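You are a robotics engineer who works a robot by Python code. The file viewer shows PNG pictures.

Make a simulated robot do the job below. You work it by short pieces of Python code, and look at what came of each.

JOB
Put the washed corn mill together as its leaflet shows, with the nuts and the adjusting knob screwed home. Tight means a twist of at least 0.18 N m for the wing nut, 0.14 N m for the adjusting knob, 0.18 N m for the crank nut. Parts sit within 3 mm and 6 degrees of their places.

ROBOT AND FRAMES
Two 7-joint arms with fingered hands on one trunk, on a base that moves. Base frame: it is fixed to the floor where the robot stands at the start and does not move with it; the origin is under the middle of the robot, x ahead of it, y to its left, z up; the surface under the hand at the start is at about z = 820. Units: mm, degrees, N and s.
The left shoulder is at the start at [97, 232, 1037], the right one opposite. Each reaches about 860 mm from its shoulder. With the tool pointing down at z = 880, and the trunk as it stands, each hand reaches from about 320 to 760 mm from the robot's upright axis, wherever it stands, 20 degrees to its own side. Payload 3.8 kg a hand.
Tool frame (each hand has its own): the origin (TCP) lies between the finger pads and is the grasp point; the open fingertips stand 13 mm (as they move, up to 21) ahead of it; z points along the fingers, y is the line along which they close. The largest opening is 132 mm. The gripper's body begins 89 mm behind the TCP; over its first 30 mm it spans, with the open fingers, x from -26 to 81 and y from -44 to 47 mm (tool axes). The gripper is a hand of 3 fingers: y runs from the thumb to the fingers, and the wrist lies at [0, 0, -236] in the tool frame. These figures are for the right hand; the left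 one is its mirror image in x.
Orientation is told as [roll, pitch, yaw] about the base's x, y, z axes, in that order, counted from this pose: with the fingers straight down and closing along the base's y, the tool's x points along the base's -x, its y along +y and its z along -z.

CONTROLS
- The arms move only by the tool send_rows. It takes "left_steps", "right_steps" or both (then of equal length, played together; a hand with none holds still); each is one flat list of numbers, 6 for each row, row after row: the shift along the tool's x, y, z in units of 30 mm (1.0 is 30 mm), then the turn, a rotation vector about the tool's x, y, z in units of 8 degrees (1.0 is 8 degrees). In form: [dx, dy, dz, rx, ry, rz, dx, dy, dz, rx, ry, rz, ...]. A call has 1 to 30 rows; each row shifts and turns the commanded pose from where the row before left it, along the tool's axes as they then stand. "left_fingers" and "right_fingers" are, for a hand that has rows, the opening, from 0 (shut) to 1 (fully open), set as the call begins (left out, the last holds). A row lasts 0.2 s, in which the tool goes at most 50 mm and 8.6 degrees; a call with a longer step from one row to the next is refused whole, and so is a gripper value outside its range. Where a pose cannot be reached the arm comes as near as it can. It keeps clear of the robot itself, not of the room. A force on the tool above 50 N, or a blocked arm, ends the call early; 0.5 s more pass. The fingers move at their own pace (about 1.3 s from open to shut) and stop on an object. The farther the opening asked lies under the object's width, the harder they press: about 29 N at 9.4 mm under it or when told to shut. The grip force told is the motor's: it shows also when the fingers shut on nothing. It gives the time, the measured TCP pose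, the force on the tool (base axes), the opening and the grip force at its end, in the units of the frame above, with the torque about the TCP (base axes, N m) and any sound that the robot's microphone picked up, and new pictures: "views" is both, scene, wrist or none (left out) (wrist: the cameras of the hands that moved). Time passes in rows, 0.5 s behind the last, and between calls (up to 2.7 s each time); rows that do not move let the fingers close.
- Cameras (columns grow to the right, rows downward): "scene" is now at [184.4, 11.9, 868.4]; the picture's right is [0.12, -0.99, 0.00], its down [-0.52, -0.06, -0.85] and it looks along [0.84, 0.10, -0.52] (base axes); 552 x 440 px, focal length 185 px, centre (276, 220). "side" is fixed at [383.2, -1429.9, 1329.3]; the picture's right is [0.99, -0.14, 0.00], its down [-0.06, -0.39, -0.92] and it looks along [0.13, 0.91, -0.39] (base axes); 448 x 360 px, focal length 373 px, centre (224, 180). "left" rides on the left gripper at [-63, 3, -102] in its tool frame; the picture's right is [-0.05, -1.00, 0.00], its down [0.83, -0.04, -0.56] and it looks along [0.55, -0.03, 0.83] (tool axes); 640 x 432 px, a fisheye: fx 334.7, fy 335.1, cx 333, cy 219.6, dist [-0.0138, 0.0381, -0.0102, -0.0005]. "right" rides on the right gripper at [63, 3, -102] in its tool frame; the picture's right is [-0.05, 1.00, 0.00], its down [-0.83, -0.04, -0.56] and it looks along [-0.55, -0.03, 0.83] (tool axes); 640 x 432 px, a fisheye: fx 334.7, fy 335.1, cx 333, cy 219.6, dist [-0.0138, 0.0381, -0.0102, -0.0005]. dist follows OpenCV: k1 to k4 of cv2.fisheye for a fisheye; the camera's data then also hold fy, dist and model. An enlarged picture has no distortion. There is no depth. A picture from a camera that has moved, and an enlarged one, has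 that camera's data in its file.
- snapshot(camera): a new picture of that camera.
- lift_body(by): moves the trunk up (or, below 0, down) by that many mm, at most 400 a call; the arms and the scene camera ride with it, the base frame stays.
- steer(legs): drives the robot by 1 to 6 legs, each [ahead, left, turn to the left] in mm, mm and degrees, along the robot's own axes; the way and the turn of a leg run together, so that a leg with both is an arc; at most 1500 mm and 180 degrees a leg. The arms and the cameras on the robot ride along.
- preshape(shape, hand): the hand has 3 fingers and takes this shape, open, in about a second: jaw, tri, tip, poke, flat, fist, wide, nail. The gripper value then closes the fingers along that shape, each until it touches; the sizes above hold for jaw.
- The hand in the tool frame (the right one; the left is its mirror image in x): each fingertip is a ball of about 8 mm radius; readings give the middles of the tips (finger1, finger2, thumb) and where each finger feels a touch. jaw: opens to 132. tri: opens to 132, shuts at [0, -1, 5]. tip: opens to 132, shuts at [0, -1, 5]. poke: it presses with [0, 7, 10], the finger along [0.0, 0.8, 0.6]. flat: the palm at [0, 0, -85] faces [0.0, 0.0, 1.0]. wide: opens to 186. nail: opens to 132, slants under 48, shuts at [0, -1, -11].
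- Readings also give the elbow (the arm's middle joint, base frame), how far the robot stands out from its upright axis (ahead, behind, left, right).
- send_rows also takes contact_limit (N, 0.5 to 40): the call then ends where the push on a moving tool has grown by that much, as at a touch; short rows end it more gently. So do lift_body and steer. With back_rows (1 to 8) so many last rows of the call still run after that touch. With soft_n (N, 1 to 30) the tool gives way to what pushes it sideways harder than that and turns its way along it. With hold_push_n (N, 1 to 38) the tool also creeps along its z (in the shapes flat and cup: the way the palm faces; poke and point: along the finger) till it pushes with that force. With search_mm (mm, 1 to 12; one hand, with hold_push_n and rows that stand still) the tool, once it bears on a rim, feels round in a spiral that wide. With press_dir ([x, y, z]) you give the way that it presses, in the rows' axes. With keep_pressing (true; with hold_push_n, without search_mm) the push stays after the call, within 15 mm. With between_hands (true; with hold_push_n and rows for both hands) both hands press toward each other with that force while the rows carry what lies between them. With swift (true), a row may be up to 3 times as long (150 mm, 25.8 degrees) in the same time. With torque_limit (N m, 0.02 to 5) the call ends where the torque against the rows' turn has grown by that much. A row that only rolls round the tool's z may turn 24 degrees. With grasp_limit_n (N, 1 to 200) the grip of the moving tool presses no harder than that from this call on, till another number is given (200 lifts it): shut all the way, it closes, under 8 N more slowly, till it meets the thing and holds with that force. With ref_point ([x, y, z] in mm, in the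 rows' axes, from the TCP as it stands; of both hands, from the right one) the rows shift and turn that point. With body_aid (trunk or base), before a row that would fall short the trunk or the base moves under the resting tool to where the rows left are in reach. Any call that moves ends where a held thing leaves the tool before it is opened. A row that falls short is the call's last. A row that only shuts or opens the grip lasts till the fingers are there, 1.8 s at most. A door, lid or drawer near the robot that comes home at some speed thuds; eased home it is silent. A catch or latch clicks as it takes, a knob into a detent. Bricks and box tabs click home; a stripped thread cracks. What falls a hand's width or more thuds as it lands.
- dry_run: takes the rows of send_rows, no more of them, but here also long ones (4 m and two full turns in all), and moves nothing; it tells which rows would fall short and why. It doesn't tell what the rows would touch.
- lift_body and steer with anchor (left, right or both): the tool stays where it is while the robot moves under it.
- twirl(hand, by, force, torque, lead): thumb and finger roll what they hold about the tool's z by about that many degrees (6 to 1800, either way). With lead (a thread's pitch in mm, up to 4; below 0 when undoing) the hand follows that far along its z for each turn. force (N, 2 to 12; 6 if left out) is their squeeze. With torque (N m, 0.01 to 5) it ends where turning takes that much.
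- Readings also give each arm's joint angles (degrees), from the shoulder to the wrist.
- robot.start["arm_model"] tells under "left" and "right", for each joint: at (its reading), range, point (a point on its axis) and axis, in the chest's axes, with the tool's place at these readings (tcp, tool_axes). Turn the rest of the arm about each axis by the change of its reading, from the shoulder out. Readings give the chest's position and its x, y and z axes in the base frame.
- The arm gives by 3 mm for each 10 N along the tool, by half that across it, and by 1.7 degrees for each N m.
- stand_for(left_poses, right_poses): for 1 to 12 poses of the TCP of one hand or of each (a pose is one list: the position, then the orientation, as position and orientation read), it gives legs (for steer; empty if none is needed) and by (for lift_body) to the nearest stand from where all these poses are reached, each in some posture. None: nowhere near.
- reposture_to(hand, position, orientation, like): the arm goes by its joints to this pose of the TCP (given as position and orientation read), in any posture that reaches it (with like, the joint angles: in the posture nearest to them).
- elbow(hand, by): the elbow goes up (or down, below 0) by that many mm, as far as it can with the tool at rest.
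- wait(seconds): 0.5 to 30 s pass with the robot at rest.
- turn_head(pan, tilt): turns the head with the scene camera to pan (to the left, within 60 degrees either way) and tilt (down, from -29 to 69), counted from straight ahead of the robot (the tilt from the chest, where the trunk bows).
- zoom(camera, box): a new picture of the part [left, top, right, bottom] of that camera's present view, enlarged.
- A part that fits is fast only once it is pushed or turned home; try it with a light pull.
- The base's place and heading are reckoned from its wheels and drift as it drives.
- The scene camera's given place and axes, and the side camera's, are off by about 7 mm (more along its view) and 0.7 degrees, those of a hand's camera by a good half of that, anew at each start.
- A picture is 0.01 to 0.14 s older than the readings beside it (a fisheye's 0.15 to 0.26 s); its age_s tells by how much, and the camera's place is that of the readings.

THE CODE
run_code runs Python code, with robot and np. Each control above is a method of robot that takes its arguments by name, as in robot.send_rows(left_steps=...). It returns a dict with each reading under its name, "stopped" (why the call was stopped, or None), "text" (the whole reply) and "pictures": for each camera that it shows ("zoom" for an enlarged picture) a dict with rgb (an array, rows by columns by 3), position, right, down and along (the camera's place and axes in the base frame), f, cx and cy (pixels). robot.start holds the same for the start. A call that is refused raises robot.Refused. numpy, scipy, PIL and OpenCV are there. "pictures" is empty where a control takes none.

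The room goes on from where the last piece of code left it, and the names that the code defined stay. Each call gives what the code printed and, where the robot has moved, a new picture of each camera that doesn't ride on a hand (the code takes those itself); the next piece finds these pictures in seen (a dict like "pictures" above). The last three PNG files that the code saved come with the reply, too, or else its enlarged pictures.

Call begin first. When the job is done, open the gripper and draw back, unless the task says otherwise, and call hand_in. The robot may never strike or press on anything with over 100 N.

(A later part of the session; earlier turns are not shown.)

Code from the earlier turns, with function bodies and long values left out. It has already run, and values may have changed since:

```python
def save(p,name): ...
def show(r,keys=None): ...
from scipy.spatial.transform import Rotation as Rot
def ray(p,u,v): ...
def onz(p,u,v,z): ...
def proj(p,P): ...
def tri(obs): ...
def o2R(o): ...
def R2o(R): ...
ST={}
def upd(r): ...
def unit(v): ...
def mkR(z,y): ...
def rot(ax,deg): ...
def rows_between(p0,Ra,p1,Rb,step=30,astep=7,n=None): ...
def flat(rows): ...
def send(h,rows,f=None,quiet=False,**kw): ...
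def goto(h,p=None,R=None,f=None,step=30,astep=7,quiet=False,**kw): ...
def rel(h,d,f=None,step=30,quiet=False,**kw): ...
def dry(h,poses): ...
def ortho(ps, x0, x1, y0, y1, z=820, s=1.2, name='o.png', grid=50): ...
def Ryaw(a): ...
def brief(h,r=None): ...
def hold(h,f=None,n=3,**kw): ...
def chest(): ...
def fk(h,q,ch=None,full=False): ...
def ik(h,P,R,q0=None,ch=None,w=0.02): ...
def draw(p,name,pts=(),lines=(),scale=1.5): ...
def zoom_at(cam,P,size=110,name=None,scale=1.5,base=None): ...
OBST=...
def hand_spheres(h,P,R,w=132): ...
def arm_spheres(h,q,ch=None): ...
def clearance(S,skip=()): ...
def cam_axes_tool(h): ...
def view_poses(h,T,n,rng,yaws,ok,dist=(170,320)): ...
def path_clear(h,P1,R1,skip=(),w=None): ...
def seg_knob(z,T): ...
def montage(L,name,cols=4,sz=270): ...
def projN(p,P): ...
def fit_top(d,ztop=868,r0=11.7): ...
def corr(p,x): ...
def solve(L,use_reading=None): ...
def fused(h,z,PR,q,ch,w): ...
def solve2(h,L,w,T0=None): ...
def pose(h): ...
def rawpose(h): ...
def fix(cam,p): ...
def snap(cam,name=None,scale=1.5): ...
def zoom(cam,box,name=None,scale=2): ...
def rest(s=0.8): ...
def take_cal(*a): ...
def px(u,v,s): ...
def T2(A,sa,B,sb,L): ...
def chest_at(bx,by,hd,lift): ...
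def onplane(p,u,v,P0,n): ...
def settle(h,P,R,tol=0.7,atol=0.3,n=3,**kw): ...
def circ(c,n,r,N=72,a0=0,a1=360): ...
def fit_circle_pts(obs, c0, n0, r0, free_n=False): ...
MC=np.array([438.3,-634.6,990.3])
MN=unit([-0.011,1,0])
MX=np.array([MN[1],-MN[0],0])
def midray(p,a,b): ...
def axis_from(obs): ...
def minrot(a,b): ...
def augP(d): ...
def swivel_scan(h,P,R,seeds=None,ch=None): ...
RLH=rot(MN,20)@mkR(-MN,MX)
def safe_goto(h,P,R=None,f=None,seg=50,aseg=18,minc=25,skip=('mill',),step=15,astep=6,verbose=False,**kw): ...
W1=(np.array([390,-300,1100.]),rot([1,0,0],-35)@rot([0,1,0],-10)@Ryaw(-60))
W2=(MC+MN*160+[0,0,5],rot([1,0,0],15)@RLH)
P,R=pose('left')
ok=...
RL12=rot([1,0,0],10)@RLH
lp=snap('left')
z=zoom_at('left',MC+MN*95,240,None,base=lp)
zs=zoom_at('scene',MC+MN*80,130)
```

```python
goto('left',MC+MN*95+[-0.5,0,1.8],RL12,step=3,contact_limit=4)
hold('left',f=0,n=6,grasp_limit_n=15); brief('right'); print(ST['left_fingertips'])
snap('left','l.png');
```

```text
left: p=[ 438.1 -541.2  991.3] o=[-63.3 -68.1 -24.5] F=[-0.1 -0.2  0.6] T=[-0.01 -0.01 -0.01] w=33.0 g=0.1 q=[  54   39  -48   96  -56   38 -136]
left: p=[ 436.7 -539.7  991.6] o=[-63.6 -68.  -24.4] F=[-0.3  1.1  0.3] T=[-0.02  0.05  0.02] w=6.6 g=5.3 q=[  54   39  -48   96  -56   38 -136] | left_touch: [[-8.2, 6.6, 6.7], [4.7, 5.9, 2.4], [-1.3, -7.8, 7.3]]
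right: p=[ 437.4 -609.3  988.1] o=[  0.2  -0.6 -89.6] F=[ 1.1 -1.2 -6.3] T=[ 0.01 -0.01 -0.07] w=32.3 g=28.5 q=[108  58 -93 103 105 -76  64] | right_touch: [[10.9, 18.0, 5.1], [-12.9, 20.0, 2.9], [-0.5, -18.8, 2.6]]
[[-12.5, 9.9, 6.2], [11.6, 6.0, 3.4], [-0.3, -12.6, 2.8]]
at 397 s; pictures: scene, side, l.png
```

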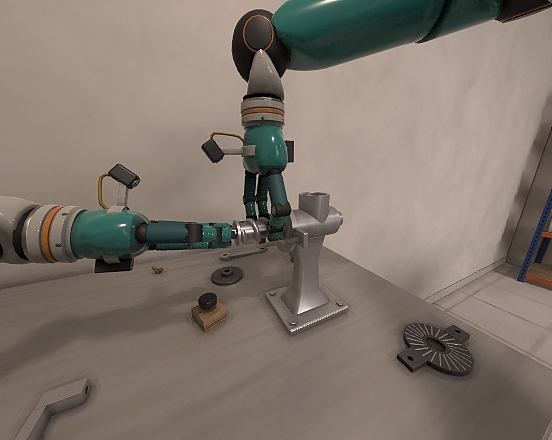

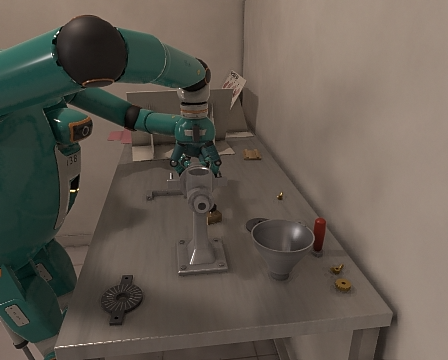

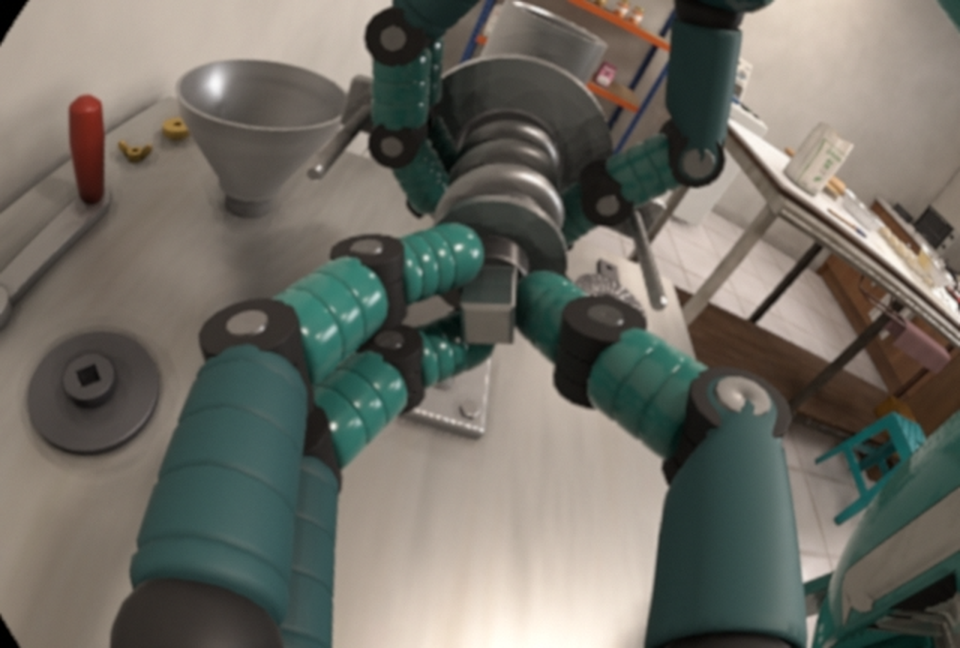

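```python
hold('left',f=0,n=6); print(ST['left_fingertips'])
hold('right',f=46/132,n=5); brief('left')
snap('left','l.png'); zs=zoom_at('scene',MC+MN*60,130); draw(zs,'b.png',[MC+MN*100.5],[(MC+MN*100,MC+MN*20),circ(MC+MN*75,MN,20)],scale=2)
```

```text
left: p=[ 436.7 -539.7  991.7] o=[-63.6 -68.1 -24.4] F=[-0.6  2.   0.6] T=[-0.01  0.03 -0.04] w=6.6 g=5.2 q=[  54   39  -48   96  -56   38 -136] | left_touch: [[-8.3, 7.1, 6.3], [4.9, 6.1, 2.8], [-1.4, -7.5, 6.8]]
[[-12.5, 9.9, 6.2], [11.6, 6.0, 3.4], [-0.3, -12.6, 2.8]]
right: p=[ 436.6 -608.7  987.9] o=[  0.2  -0.8 -89.4] F=[-0.3  0.1 -0.4] T=[ 0.02  0.   -0.03] w=45.2 g=0.2 q=[108  58 -93 103 105 -76  64]
left: p=[ 436.6 -539.5  991.4] o=[-63.3 -68.2 -24.5] F=[0.6 1.2 0.9] T=[-0.01  0.04 -0.02] w=5.3 g=5.1 q=[  54   39  -48   96  -56   38 -136] | left_touch: [[-7.8, 6.6, 5.5], [6.2, 7.2, 4.0], [-1.3, -7.2, 8.1]]
at 400 s; pictures: scene, side, l.png, b.png
```

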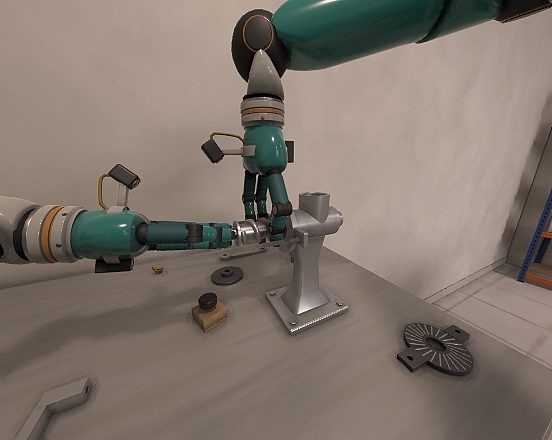

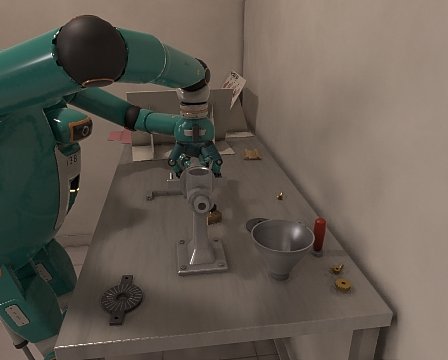

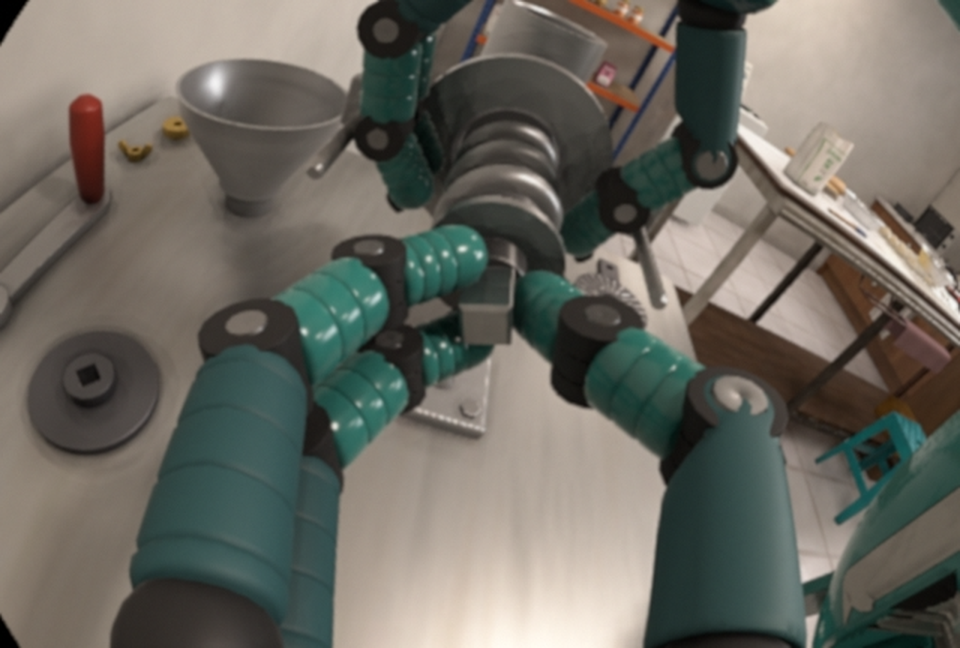

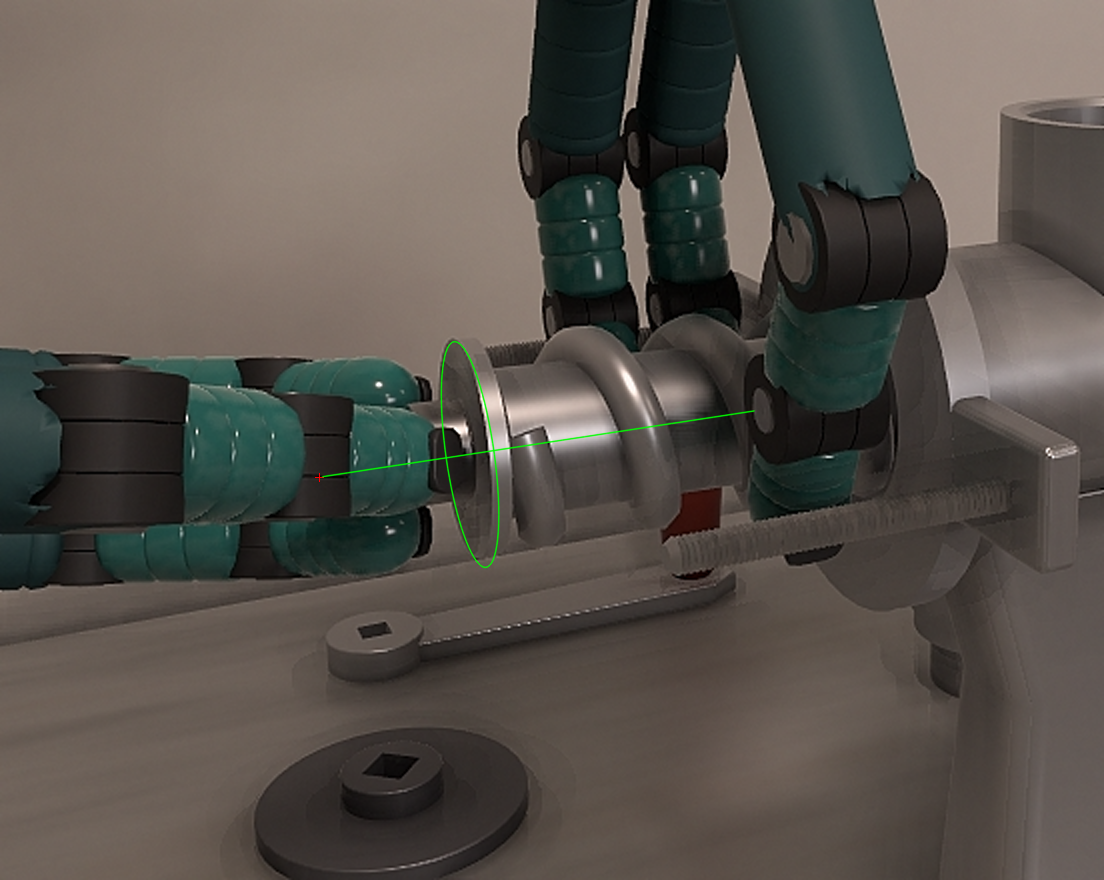

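```python
hold('right',f=50/132,n=3,quiet=True)
rel('right',[0,3,60],step=5,contact_limit=5)
goto('right',[420,-680,1160],Ryaw(-70),step=15)
hold('left',n=4)
r=rel('left',-MN*45,step=3,contact_limit=10); hold('left',n=4); print((pose('left')[0]-MC)@MN)
snap('left','l.png');
```

```text
right: p=[ 437.4 -604.7 1049.3] o=[  0.2  -0.8 -89.4] F=[-0.3  0.4 -0.5] T=[-0.01 -0.01  0.01] w=49.4 g=0.0 q=[113  59 -90 101 110 -83  62]
right: p=[ 420.3 -680.3 1160.2] o=[  0.1   0.1 -69.8] F=[-0.3 -0.6 -0.1] T=[-0.01  0.02  0.01] w=49.6 g=0.0 q=[119  72 -83  98 117 -98  33]
left: p=[ 436.6 -539.9  991.4] o=[-63.3 -68.1 -24.6] F=[-0.2  0.5  0.2] T=[ 0.01  0.03 -0.03] w=6.2 g=4.9 q=[  54   39  -48   96  -56   38 -136] | left_touch: [[-7.6, 6.8, 6.2], [6.8, 7.3, 4.4], [-1.0, -7.6, 8.6]]
left: p=[ 436.8 -585.6  991.7] o=[-63.5 -67.9 -24.3] F=[ 0.   2.4 -1.5] T=[-0.04  0.01  0.01] w=6.1 g=5.2 q=[  57   34  -51   94  -60   34 -133] | left_touch: [[-6.7, 6.9, 7.0], [5.5, 7.8, 3.4], [-0.4, -6.9, 6.6]]
left: p=[ 436.7 -585.6  991.8] o=[-63.5 -67.9 -24.3] F=[ 0.5  3.4 -0.3] T=[-0.01  0.03  0.01] w=6.1 g=4.5 q=[  57   34  -51   94  -60   34 -133] | left_touch: [[-7.3, 7.2, 7.1], [6.0, 7.8, 3.2], [-1.1, -7.5, 7.2]]
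49.10040031977313
at 412 s; pictures: scene, side, l.png
```

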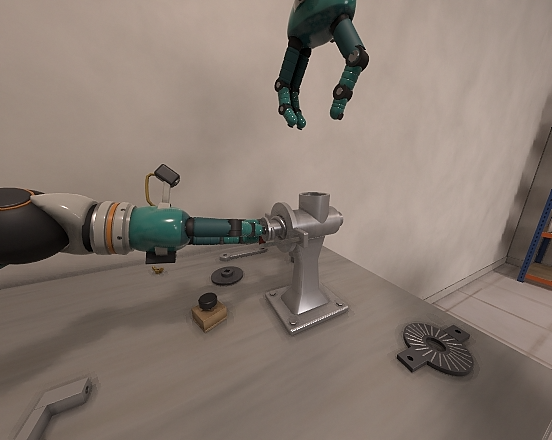

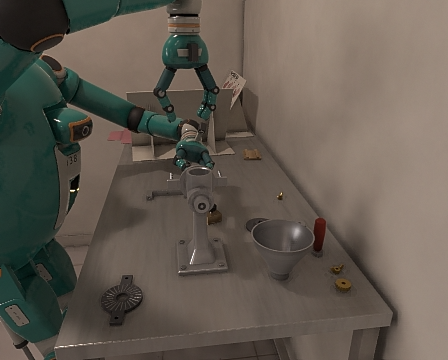

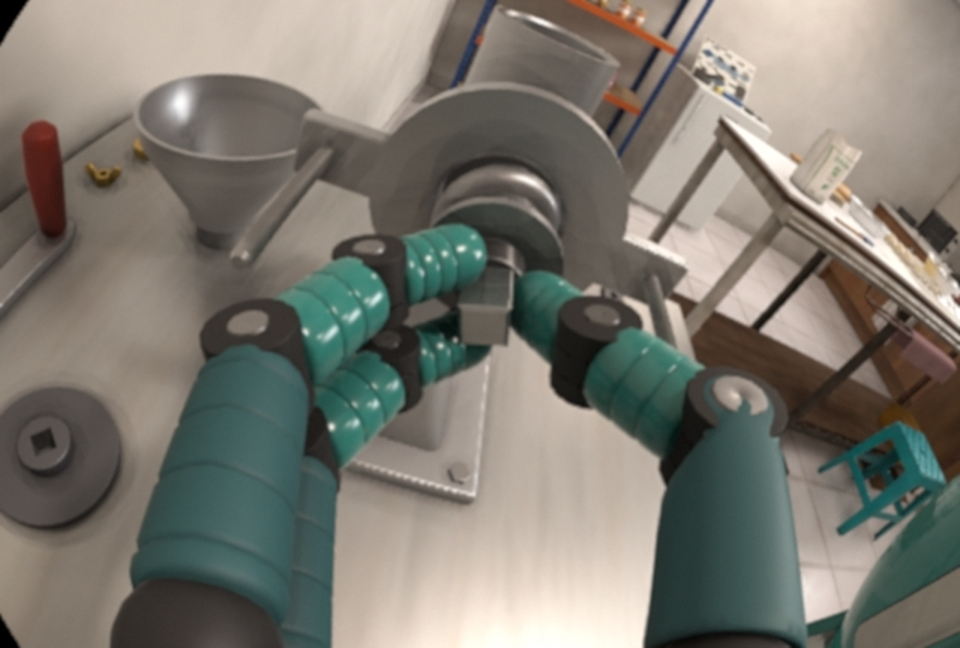

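```python
def about(h,C,ax,deg,adv=np.zeros(3),astep=4,f=None,quiet=False,**kw):
    p0,Ra=pose(h); n=max(1,int(np.ceil(abs(deg)/astep))); rows=[];pa,Rp=p0,Ra
    for i in range(1,n+1):
        Q=rot(ax,deg*i/n); pb=C+Q@(p0-C)+np.array(adv)*i/n; Rb=Q@Ra
        rows+=rows_between(pa,Rp,pb,Rb,n=1); pa,Rp=pb,Rb
    return send(h,rows,f,quiet,**kw)
about('left',MC+[-0.3,0,0.5],MN,-19,astep=3,contact_limit=10); print(ST['left_elbow'])
r=rel('left',-MN*33,step=2,contact_limit=10); hold('left',n=4); print((pose('left')[0]-MC)@MN)
snap('left','l.png'); zs=zoom_at('scene',MC-MN*30,160); draw(zs,'b.png',[],[circ(MC,MN,20)],scale=2)
```

```text
left: p=[ 436.8 -585.7  991.1] o=[ -5.3 -81.1 -80.8] F=[-0.7 -0.6 -1.5] T=[-0.01  0.11  0.02] w=6.1 g=4.8 q=[  55   34  -51   97  -66   30 -146] | left_touch: [[-8.3, 6.9, 7.9], [6.2, 5.6, 3.1], [1.1, -6.2, 5.0]]
[255.8, -103.0, 1005.5]
left: p=[ 437.  -593.1  990.3] o=[ -4.5 -81.  -81.6] F=[ 0.5  0.1 -0.9] T=[-0.02  0.03 -0.05] w=6.5 g=4.9 q=[  56   33  -51   96  -66   30 -146] | left_touch: [[-7.3, 7.3, 8.0], [6.8, 7.2, 3.4], [-1.3, -7.1, 8.2]] | stopped in row 7 (left hand): the force on the tool changed by as much as was asked; the commanded pose now lies on the row's line, as far along as the tool got
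left: p=[ 436.7 -592.9  990.5] o=[ -5.1 -80.9 -81.1] F=[ 2.1  0.4 -2.6] T=[-0.02  0.04  0.  ] w=6.2 g=4.8 q=[  56   34  -51   96  -67   29 -146] | left_touch: [[-7.4, 7.5, 7.4], [5.8, 6.7, 3.1], [-1.3, -6.6, 7.4]]
41.237647298430986
at 416 s; pictures: scene, side, l.png, b.png
```

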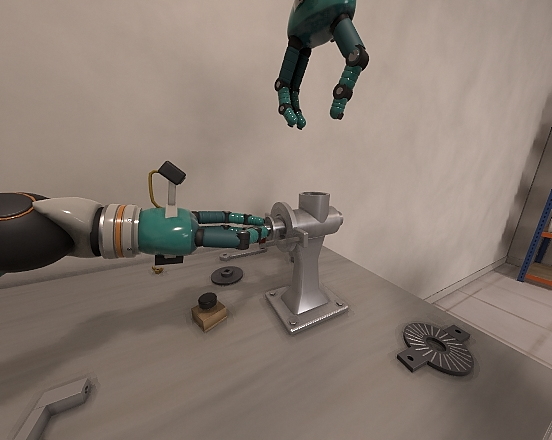

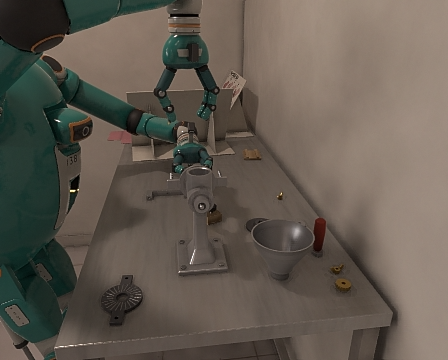

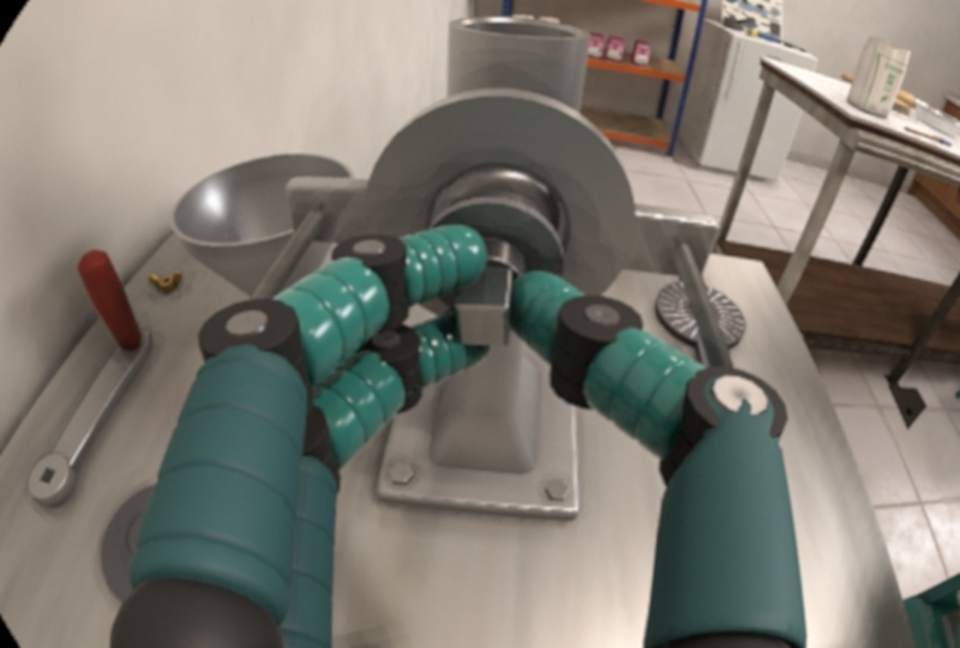

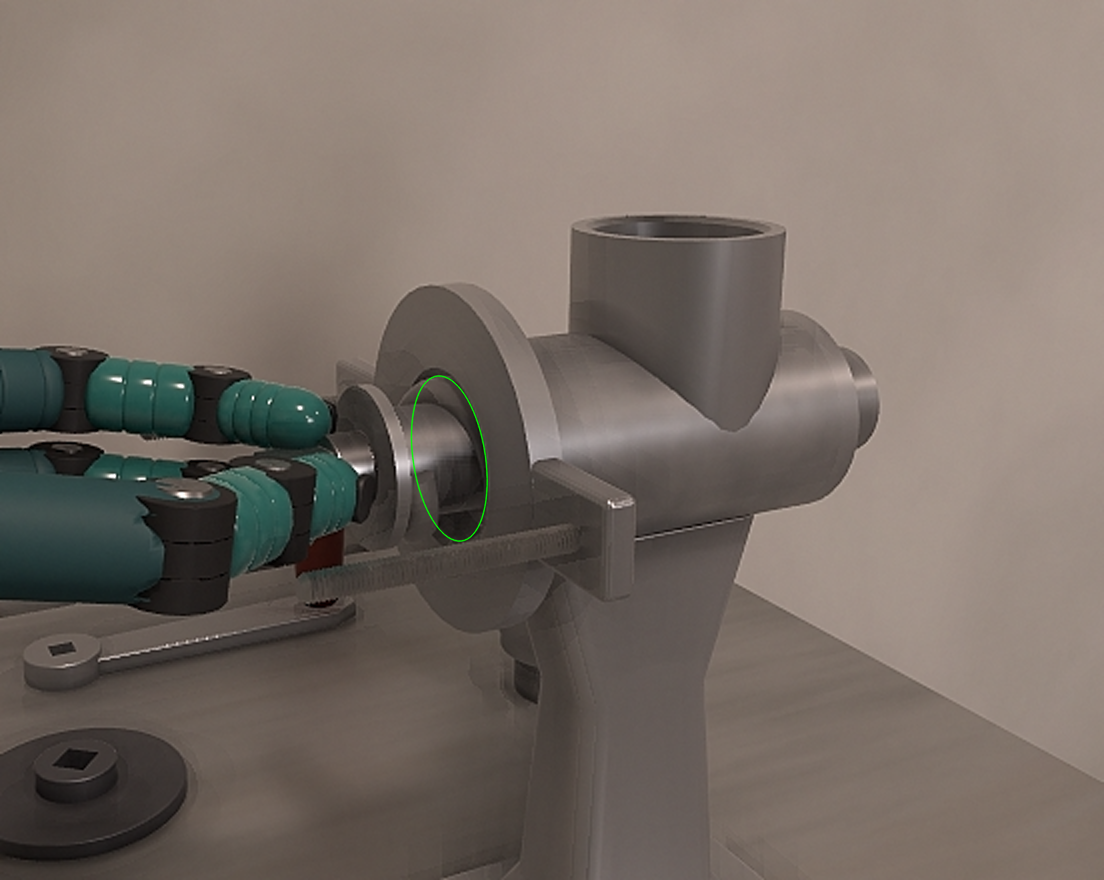

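```python
rel('left',[0.3,0,-0.4],quiet=True)
r=rel('left',-MN*24,step=1.5,contact_limit=18); hold('left',n=4); print((pose('left')[0]-MC)@MN)
zoom('side',[175,165,235,215],'a.png',2)
zs=zoom_at('scene',MC-MN*30,160); draw(zs,'b.png',[],[circ(MC,MN,20)],scale=2)
```

```text
left: p=[ 436.2 -614.4  991.2] o=[ -5.3 -80.9 -81. ] F=[2.  3.  0.5] T=[ 0.05  0.08 -0.14] w=6.2 g=4.7 q=[  58   31  -53   94  -68   28 -144] | left_touch: [[-7.6, 7.0, 6.8], [6.2, 7.1, 2.3], [0.3, -7.2, 6.0]]
left: p=[ 436.2 -614.4  991.2] o=[ -5.5 -80.7 -80.9] F=[1.8 3.2 0.4] T=[ 0.05  0.09 -0.12] w=6.2 g=5.1 q=[  58   31  -53   94  -68   28 -144] | left_touch: [[-7.0, 7.4, 6.9], [7.1, 6.9, 3.4], [0.0, -7.4, 6.4]]
19.536341052008005
at 421 s; pictures: scene, side, a.png, b.png
```

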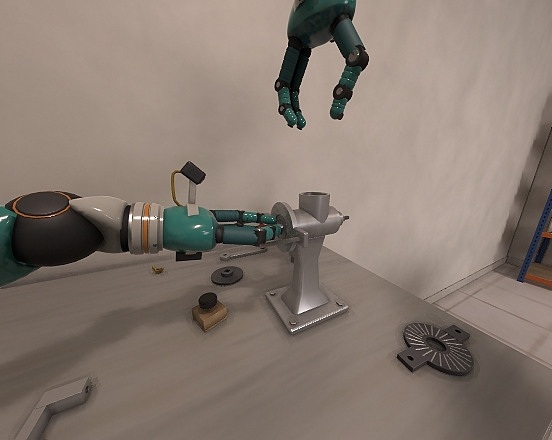

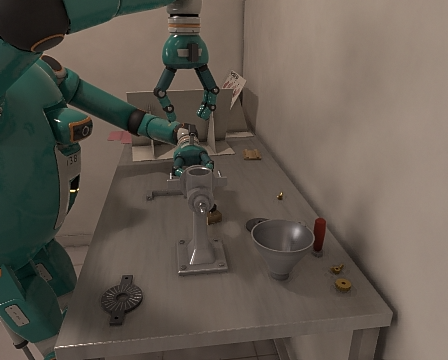

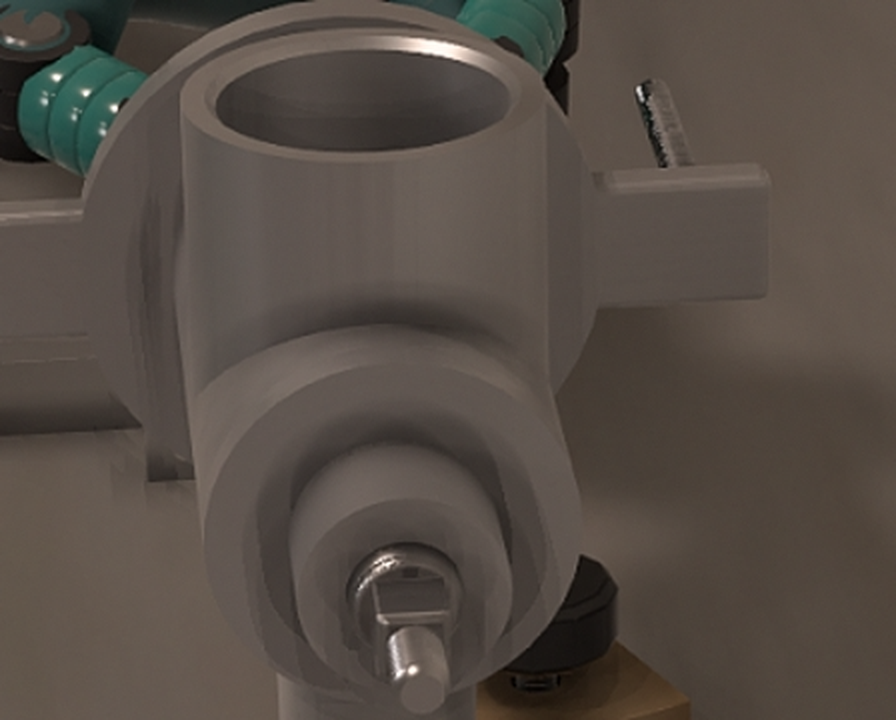

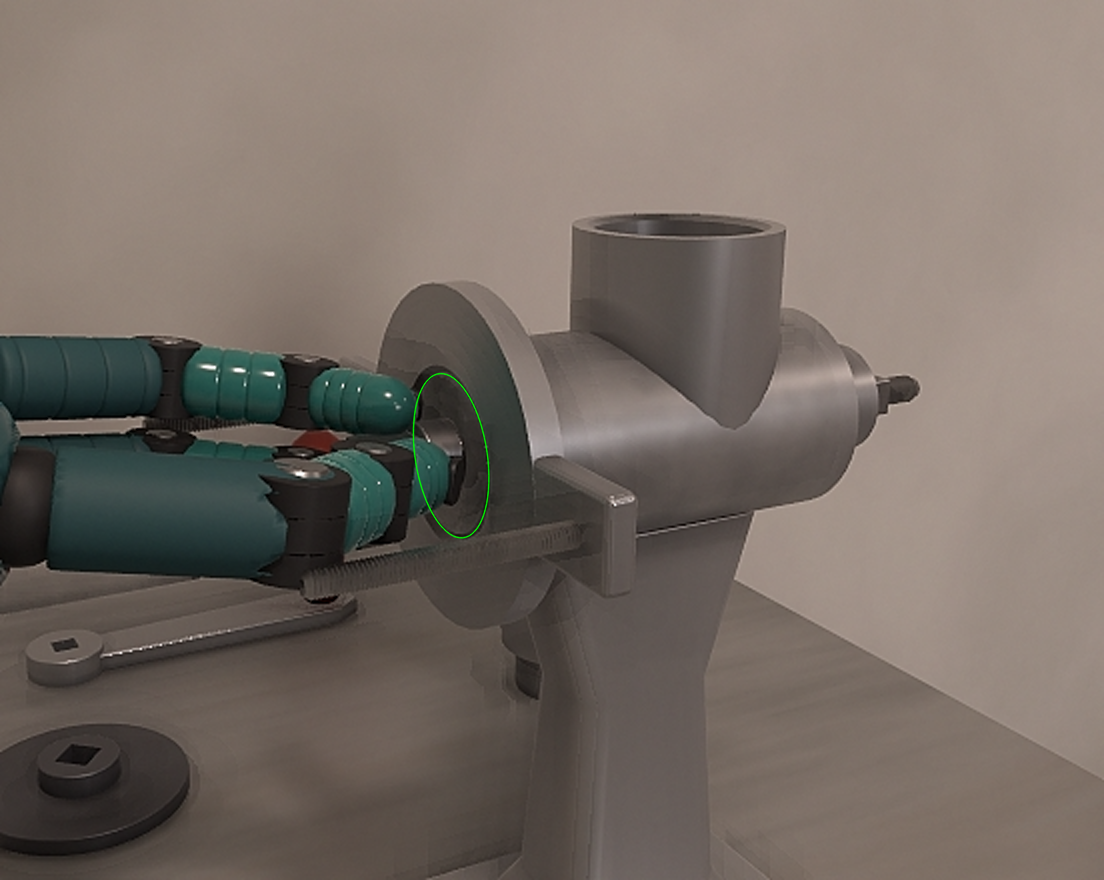

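```python
for i in range(4):
    r=rel('left',-MN*2+[0.2,0,0],step=1,contact_limit=18,quiet=True); hold('left',n=4); print((pose('left')[0]-MC)@MN)
    if ST['left_force'][1]>11: break
zs=zoom_at('scene',MC-MN*50,160); draw(zs,'b.png',[],[circ(MC,MN,20)],scale=2)
snap('left','l.png');
```

```text
left: p=[ 437.5 -615.3  989.8] o=[ -5.4 -80.8 -80.9] F=[0.1 6.7 0.2] T=[ 0.05  0.08 -0.05] w=6.1 g=5.1 q=[  58   31  -53   94  -68   28 -144] | left_touch: [[-6.7, 6.4, 7.4], [5.9, 7.2, 2.2], [0.2, -6.7, 6.9]]
19.375795519279166
left: p=[ 437.7 -615.7  989.7] o=[ -5.3 -81.  -80.9] F=[ 0.  11.6 -0.7] T=[ 0.04  0.12 -0.08] w=6.5 g=5.0 q=[  58   30  -53   94  -68   28 -144] | left_touch: [[-7.0, 6.1, 7.7], [6.3, 7.0, 2.9], [-0.9, -8.2, 6.6]]
18.07881471360925
at 425 s; pictures: scene, side, b.png, l.png
```

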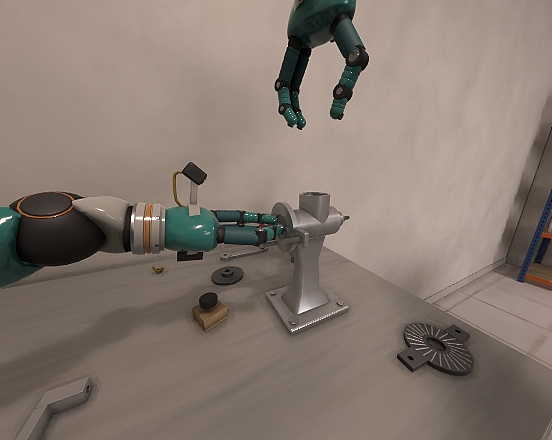

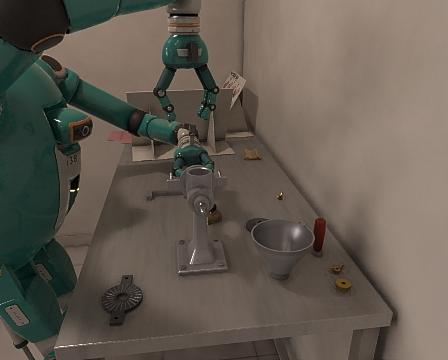

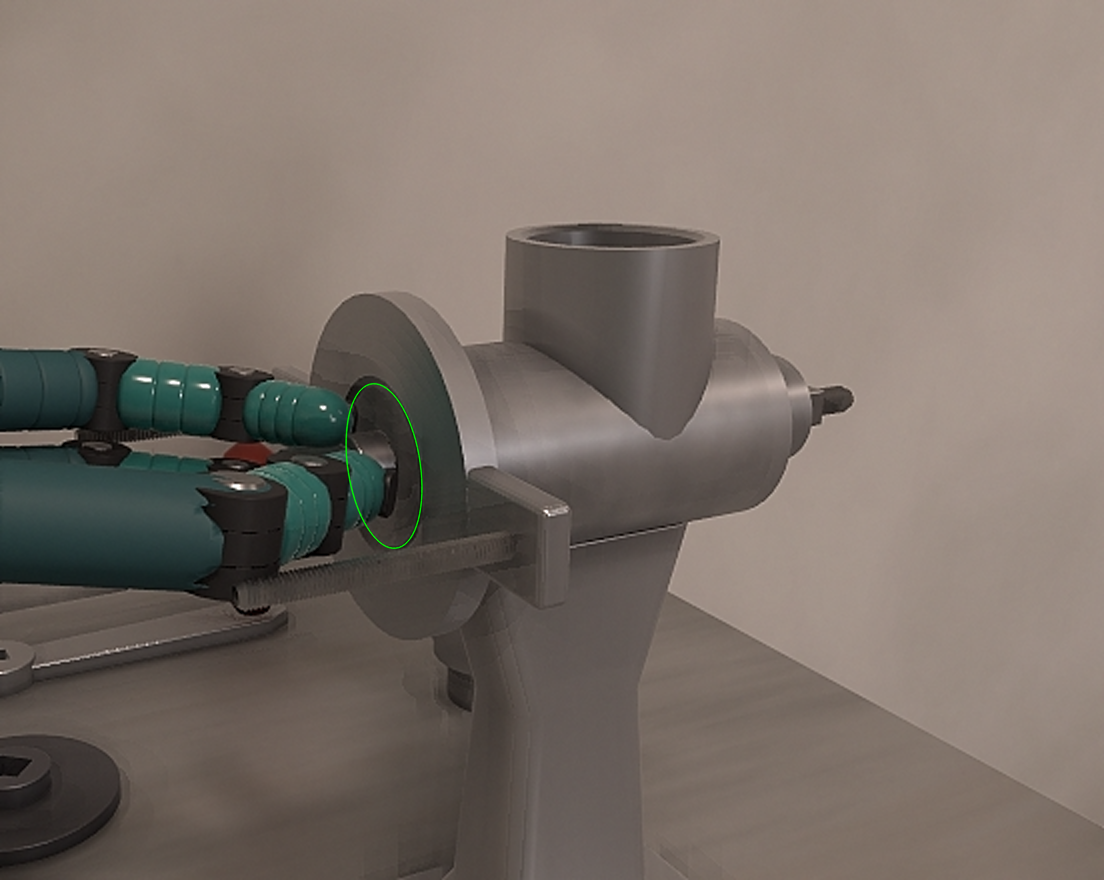

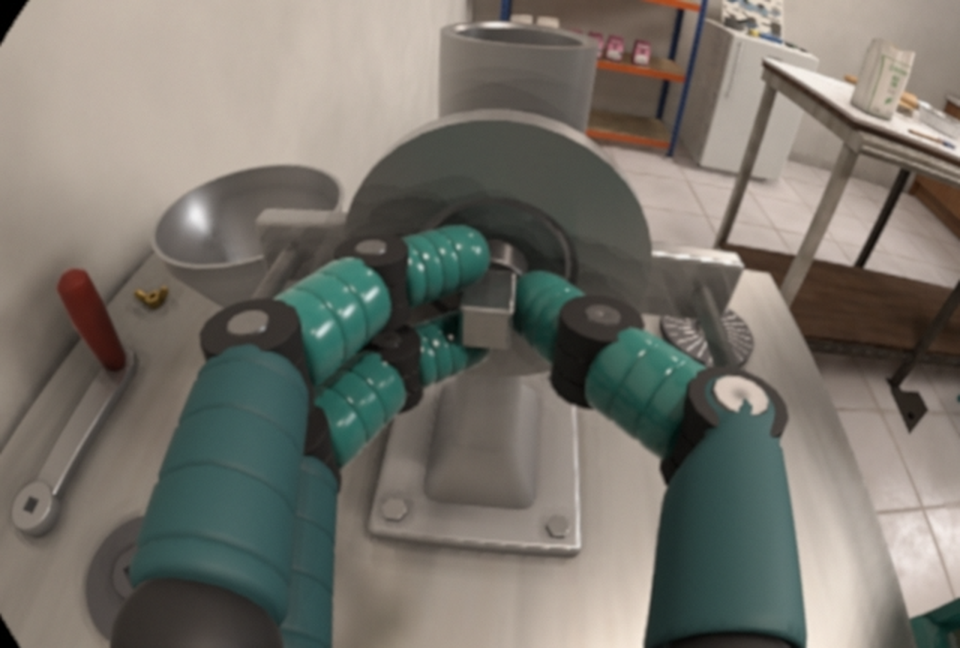

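```python
rel('left',MN*3,step=1.5,quiet=True)
hold('left',f=17/132,n=4)
rel('left',MN*50,step=4,contact_limit=8)
goto('left',MC+MN*100+[0,0,10],pose('left')[1],f=0.5,step=8); rest()
lp=snap('left','l.png'); ML1=zoom_at('left',MC,330,'a.png',base=lp)
ML2=zoom_at('scene',MC-MN*40,160,'b.png',2)
```

```text
left: p=[ 440.4 -616.1  992.1] o=[ -5.7 -80.7 -80.6] F=[ 4.7 -0.7  1.8] T=[ 0.07  0.09 -0.13] w=17.2 g=0.1 q=[  58   30  -53   94  -68   29 -144] | left_touch: [-, -, [8.3, -55.5, -41.6]]
left: p=[ 436.6 -567.4  992.1] o=[ -4.6 -80.8 -81.7] F=[ 0.2  0.7 -0.2] T=[-0.01  0.    0.  ] w=18.0 g=0.1 q=[  54   36  -49   98  -65   32 -148]
left: p=[ 436.3 -536.3 1001.2] o=[ -4.6 -80.7 -81.7] F=[ 0.2  0.2 -0.2] T=[0.   0.01 0.  ] w=65.6 g=0.1 q=[  51   40  -45  100  -63   35 -148]
at 433 s; pictures: scene, side, l.png, a.png, b.png
```

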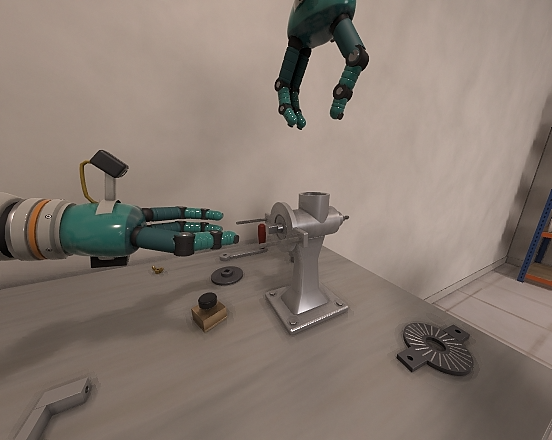

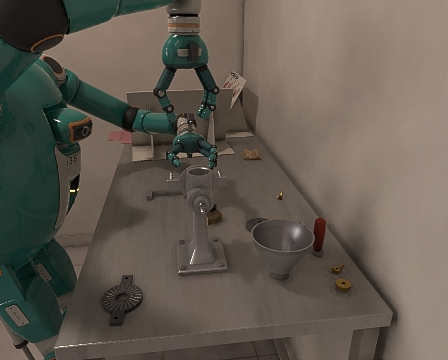

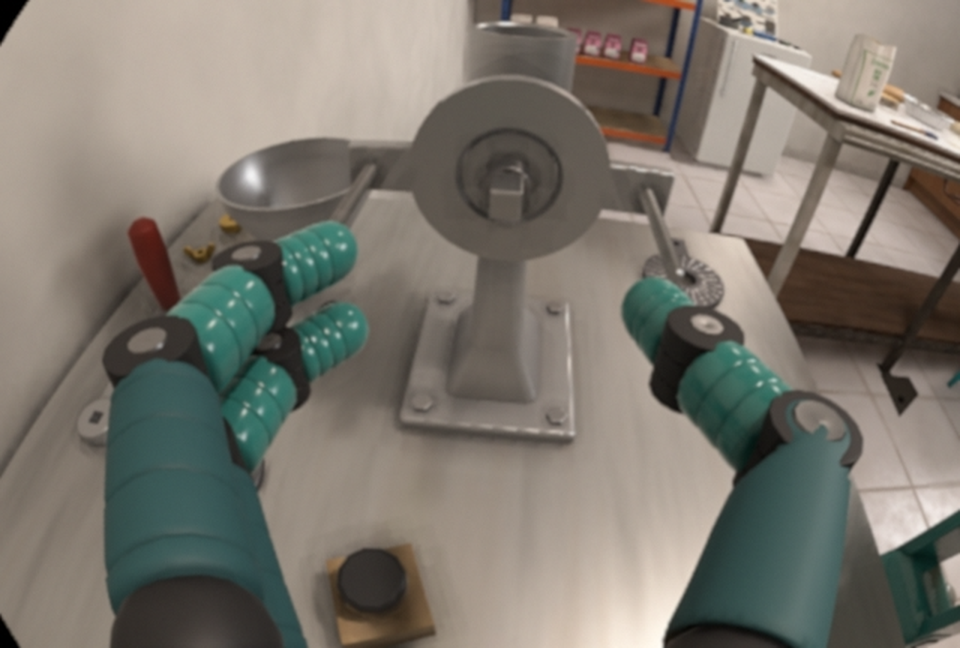

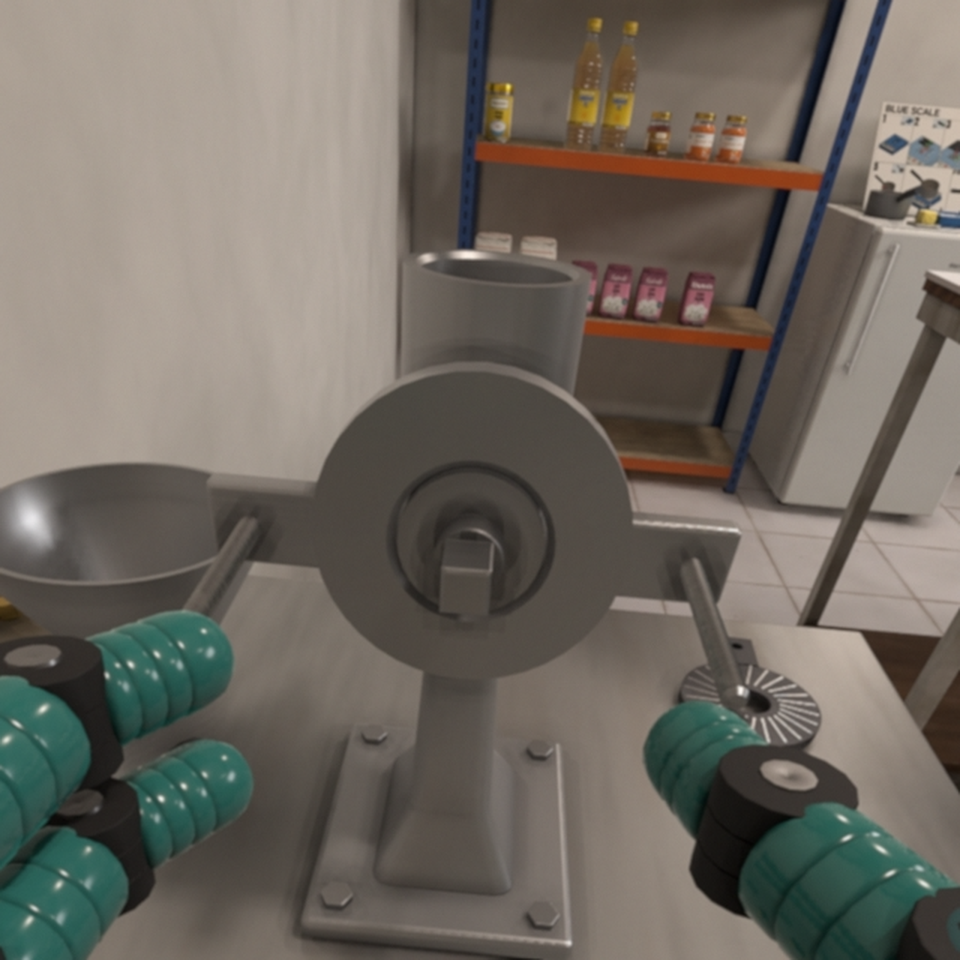

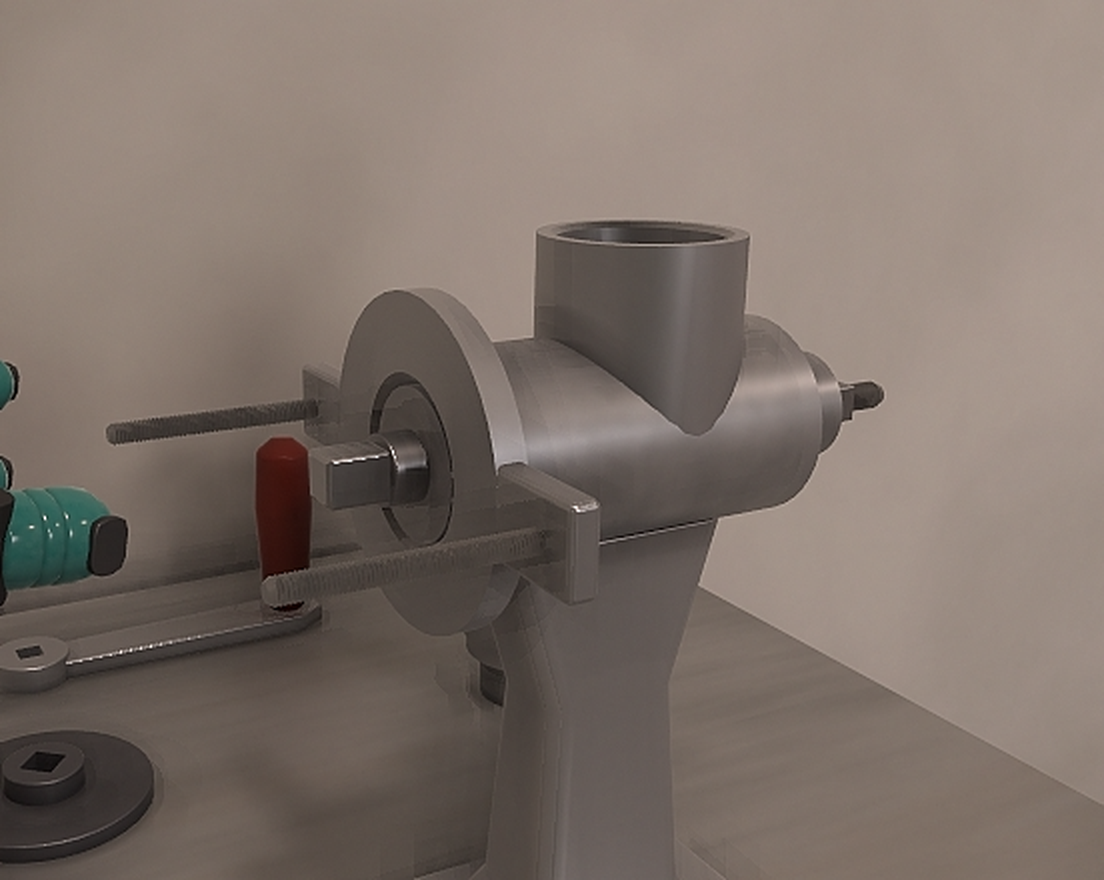

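```python
def mloc(P): P=np.array(P)-MC; return np.array([P@MX,P@MN,P[2]]).round(1)
Q=T2(ML1,1.5,ML2,2,dict(nt=((738,699),(266,590)),sq_tn=((492,574),(330,462)),sq_tf=((441,571),(310,447)),sq_bn=((488,614),(331,510)),neck=((496,268),(643,233))))
for n,P in Q.items(): print(n,mloc(P))
for n,uv in dict(tip=(884,393),sqend=(853,398),bush=(838,400),body=(815,420),neckL=(536,233),neckR=(750,236)).items(): print(n,mloc(onplane(ML2,*px(*uv,2),MC,MX)))
upd(robot.turn_head(pan=-55,tilt=35)); rest()
FB=zoom_at('scene',[265,-815,825],92,'a.png',2)
```

```text
nt [ 379.12 -575.4   990.61] [0.22, 0.22]
sq_tn [ 432.03 -610.27  995.02] [0.45, 0.45]
sq_tf [ 444.15 -610.07  994.98] [0.83, 0.83]
sq_bn [ 431.89 -610.4   983.78] [0.07, 0.07]
neck [ 439.79 -700.51 1041.35] [0.17, 0.17]
nt [-58.5  59.8   0.3]
sq_tn [-6.  24.4  4.7]
sq_tf [ 6.1 24.5  4.7]
sq_bn [-6.1 24.3 -6.5]
neck [  0.8 -65.9  51. ]
tip [  -0.  -154.8   -0.8]
sqend [  -0.  -142.7   -0.9]
bush [  -0.  -136.9   -0.8]
body [  -0.  -128.8   -5.8]
neckL [ -0.  -33.5  53.3]
neckR [  -0.  -100.2   48.4]
at 435 s; pictures: scene, side, a.png
```

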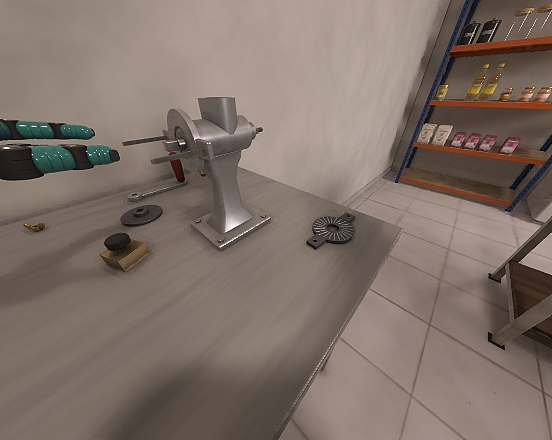

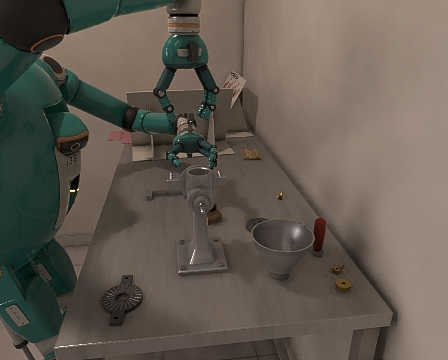

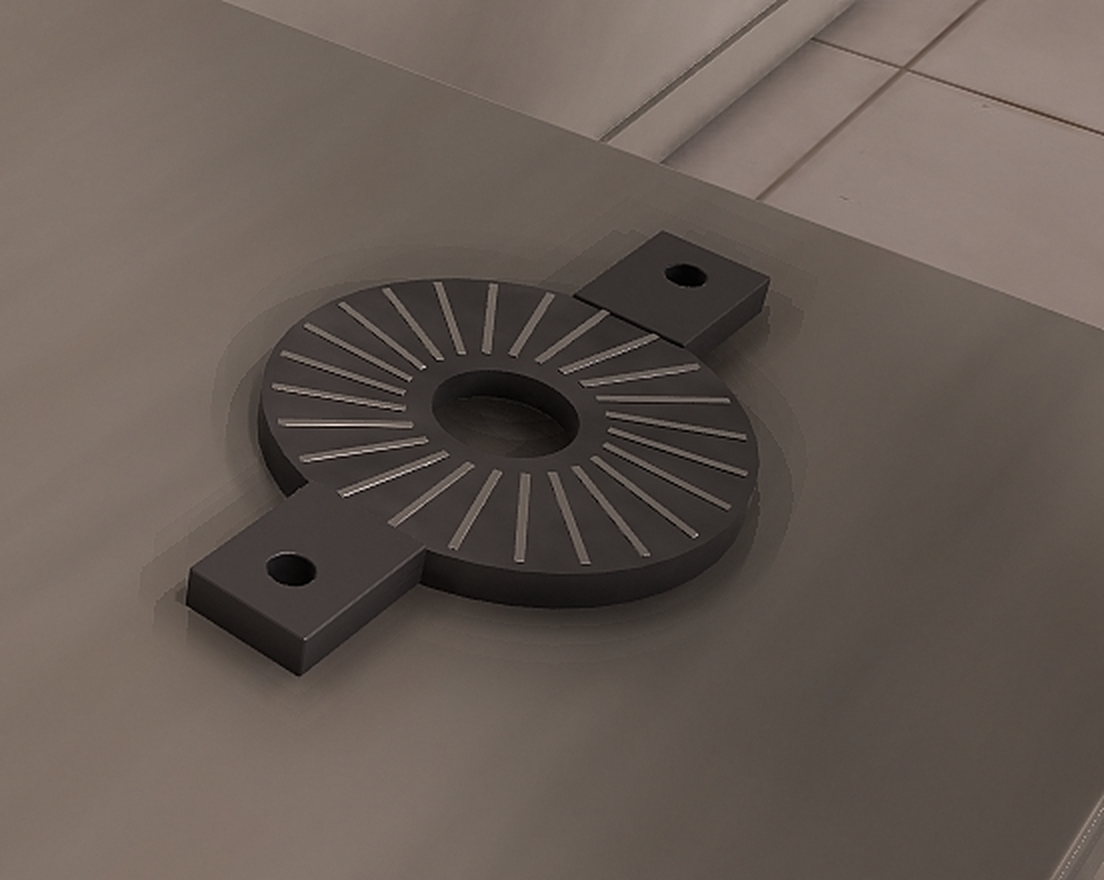

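```python
b=onz(FB,*px(299,676,2),820); t=onplane(FB,*px(304,640,2),b,unit((b-FB['position'])*[1,1,0])); print('ear',b,t)
b=onz(FB,*px(575,607,2),820); t=onplane(FB,*px(578,574,2),b,unit((b-FB['position'])*[1,1,0])); print('disc',b,t)
h1=onz(FB,*px(291,568,2),828); h2=onz(FB,*px(686,275,2),828); print(h1,h2,np.linalg.norm(h1-h2),(h1+h2)/2)
print('R',[np.linalg.norm((onz(FB,*px(*uv,2),827.5)-(h1+h2)/2)[:2]).round(1) for uv in [(578,574),(262,385),(758,460),(440,279),(432,405),(580,420)]])
print(np.linalg.norm(onz(FB,*px(266,568,2),828)-onz(FB,*px(317,569,2),828)))
ok=safe_goto('left',MC+MN*110+[-10,0,150],pose('left')[1],seg=30,minc=20)
goto('right',[380,-780,1220],Ryaw(-30),step=25)
```

```text
ear [ 266.39 -744.41  820.  ] [ 266.49 -744.36  827.25]
disc [ 244.3  -786.19  820.  ] [ 245.01 -785.94  826.48]
[ 276.44 -755.47  828.  ] [ 270.1  -870.99  828.  ] 115.68577363817103 [ 273.27 -813.23  828.  ]
R [np.float64(40.4), np.float64(39.9), np.float64(39.7), np.float64(39.2), np.float64(11.9), np.float64(12.0)]
7.683656559999786
left: p=[ 424.7 -524.9 1139.9] o=[ -4.4 -80.7 -81.7] F=[ 0.3  0.5 -0.3] T=[-0.01 -0.01  0.01] w=65.6 g=0.1 q=[  66   51  -44  111  -63   33 -127]
   elbow [265.9, -40.5, 1097.1] (35.8, 'leaf2')
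right: p=[ 380.7 -780.5 1221.2] o=[ -0.1   0.  -29.8] F=[ 0.5  0.7 -0.2] T=[0.02 0.03 0.01] w=49.6 g=0.0 q=[ 118   85  -73   98  118 -112  -16]
at 440 s; pictures: scene, side
```

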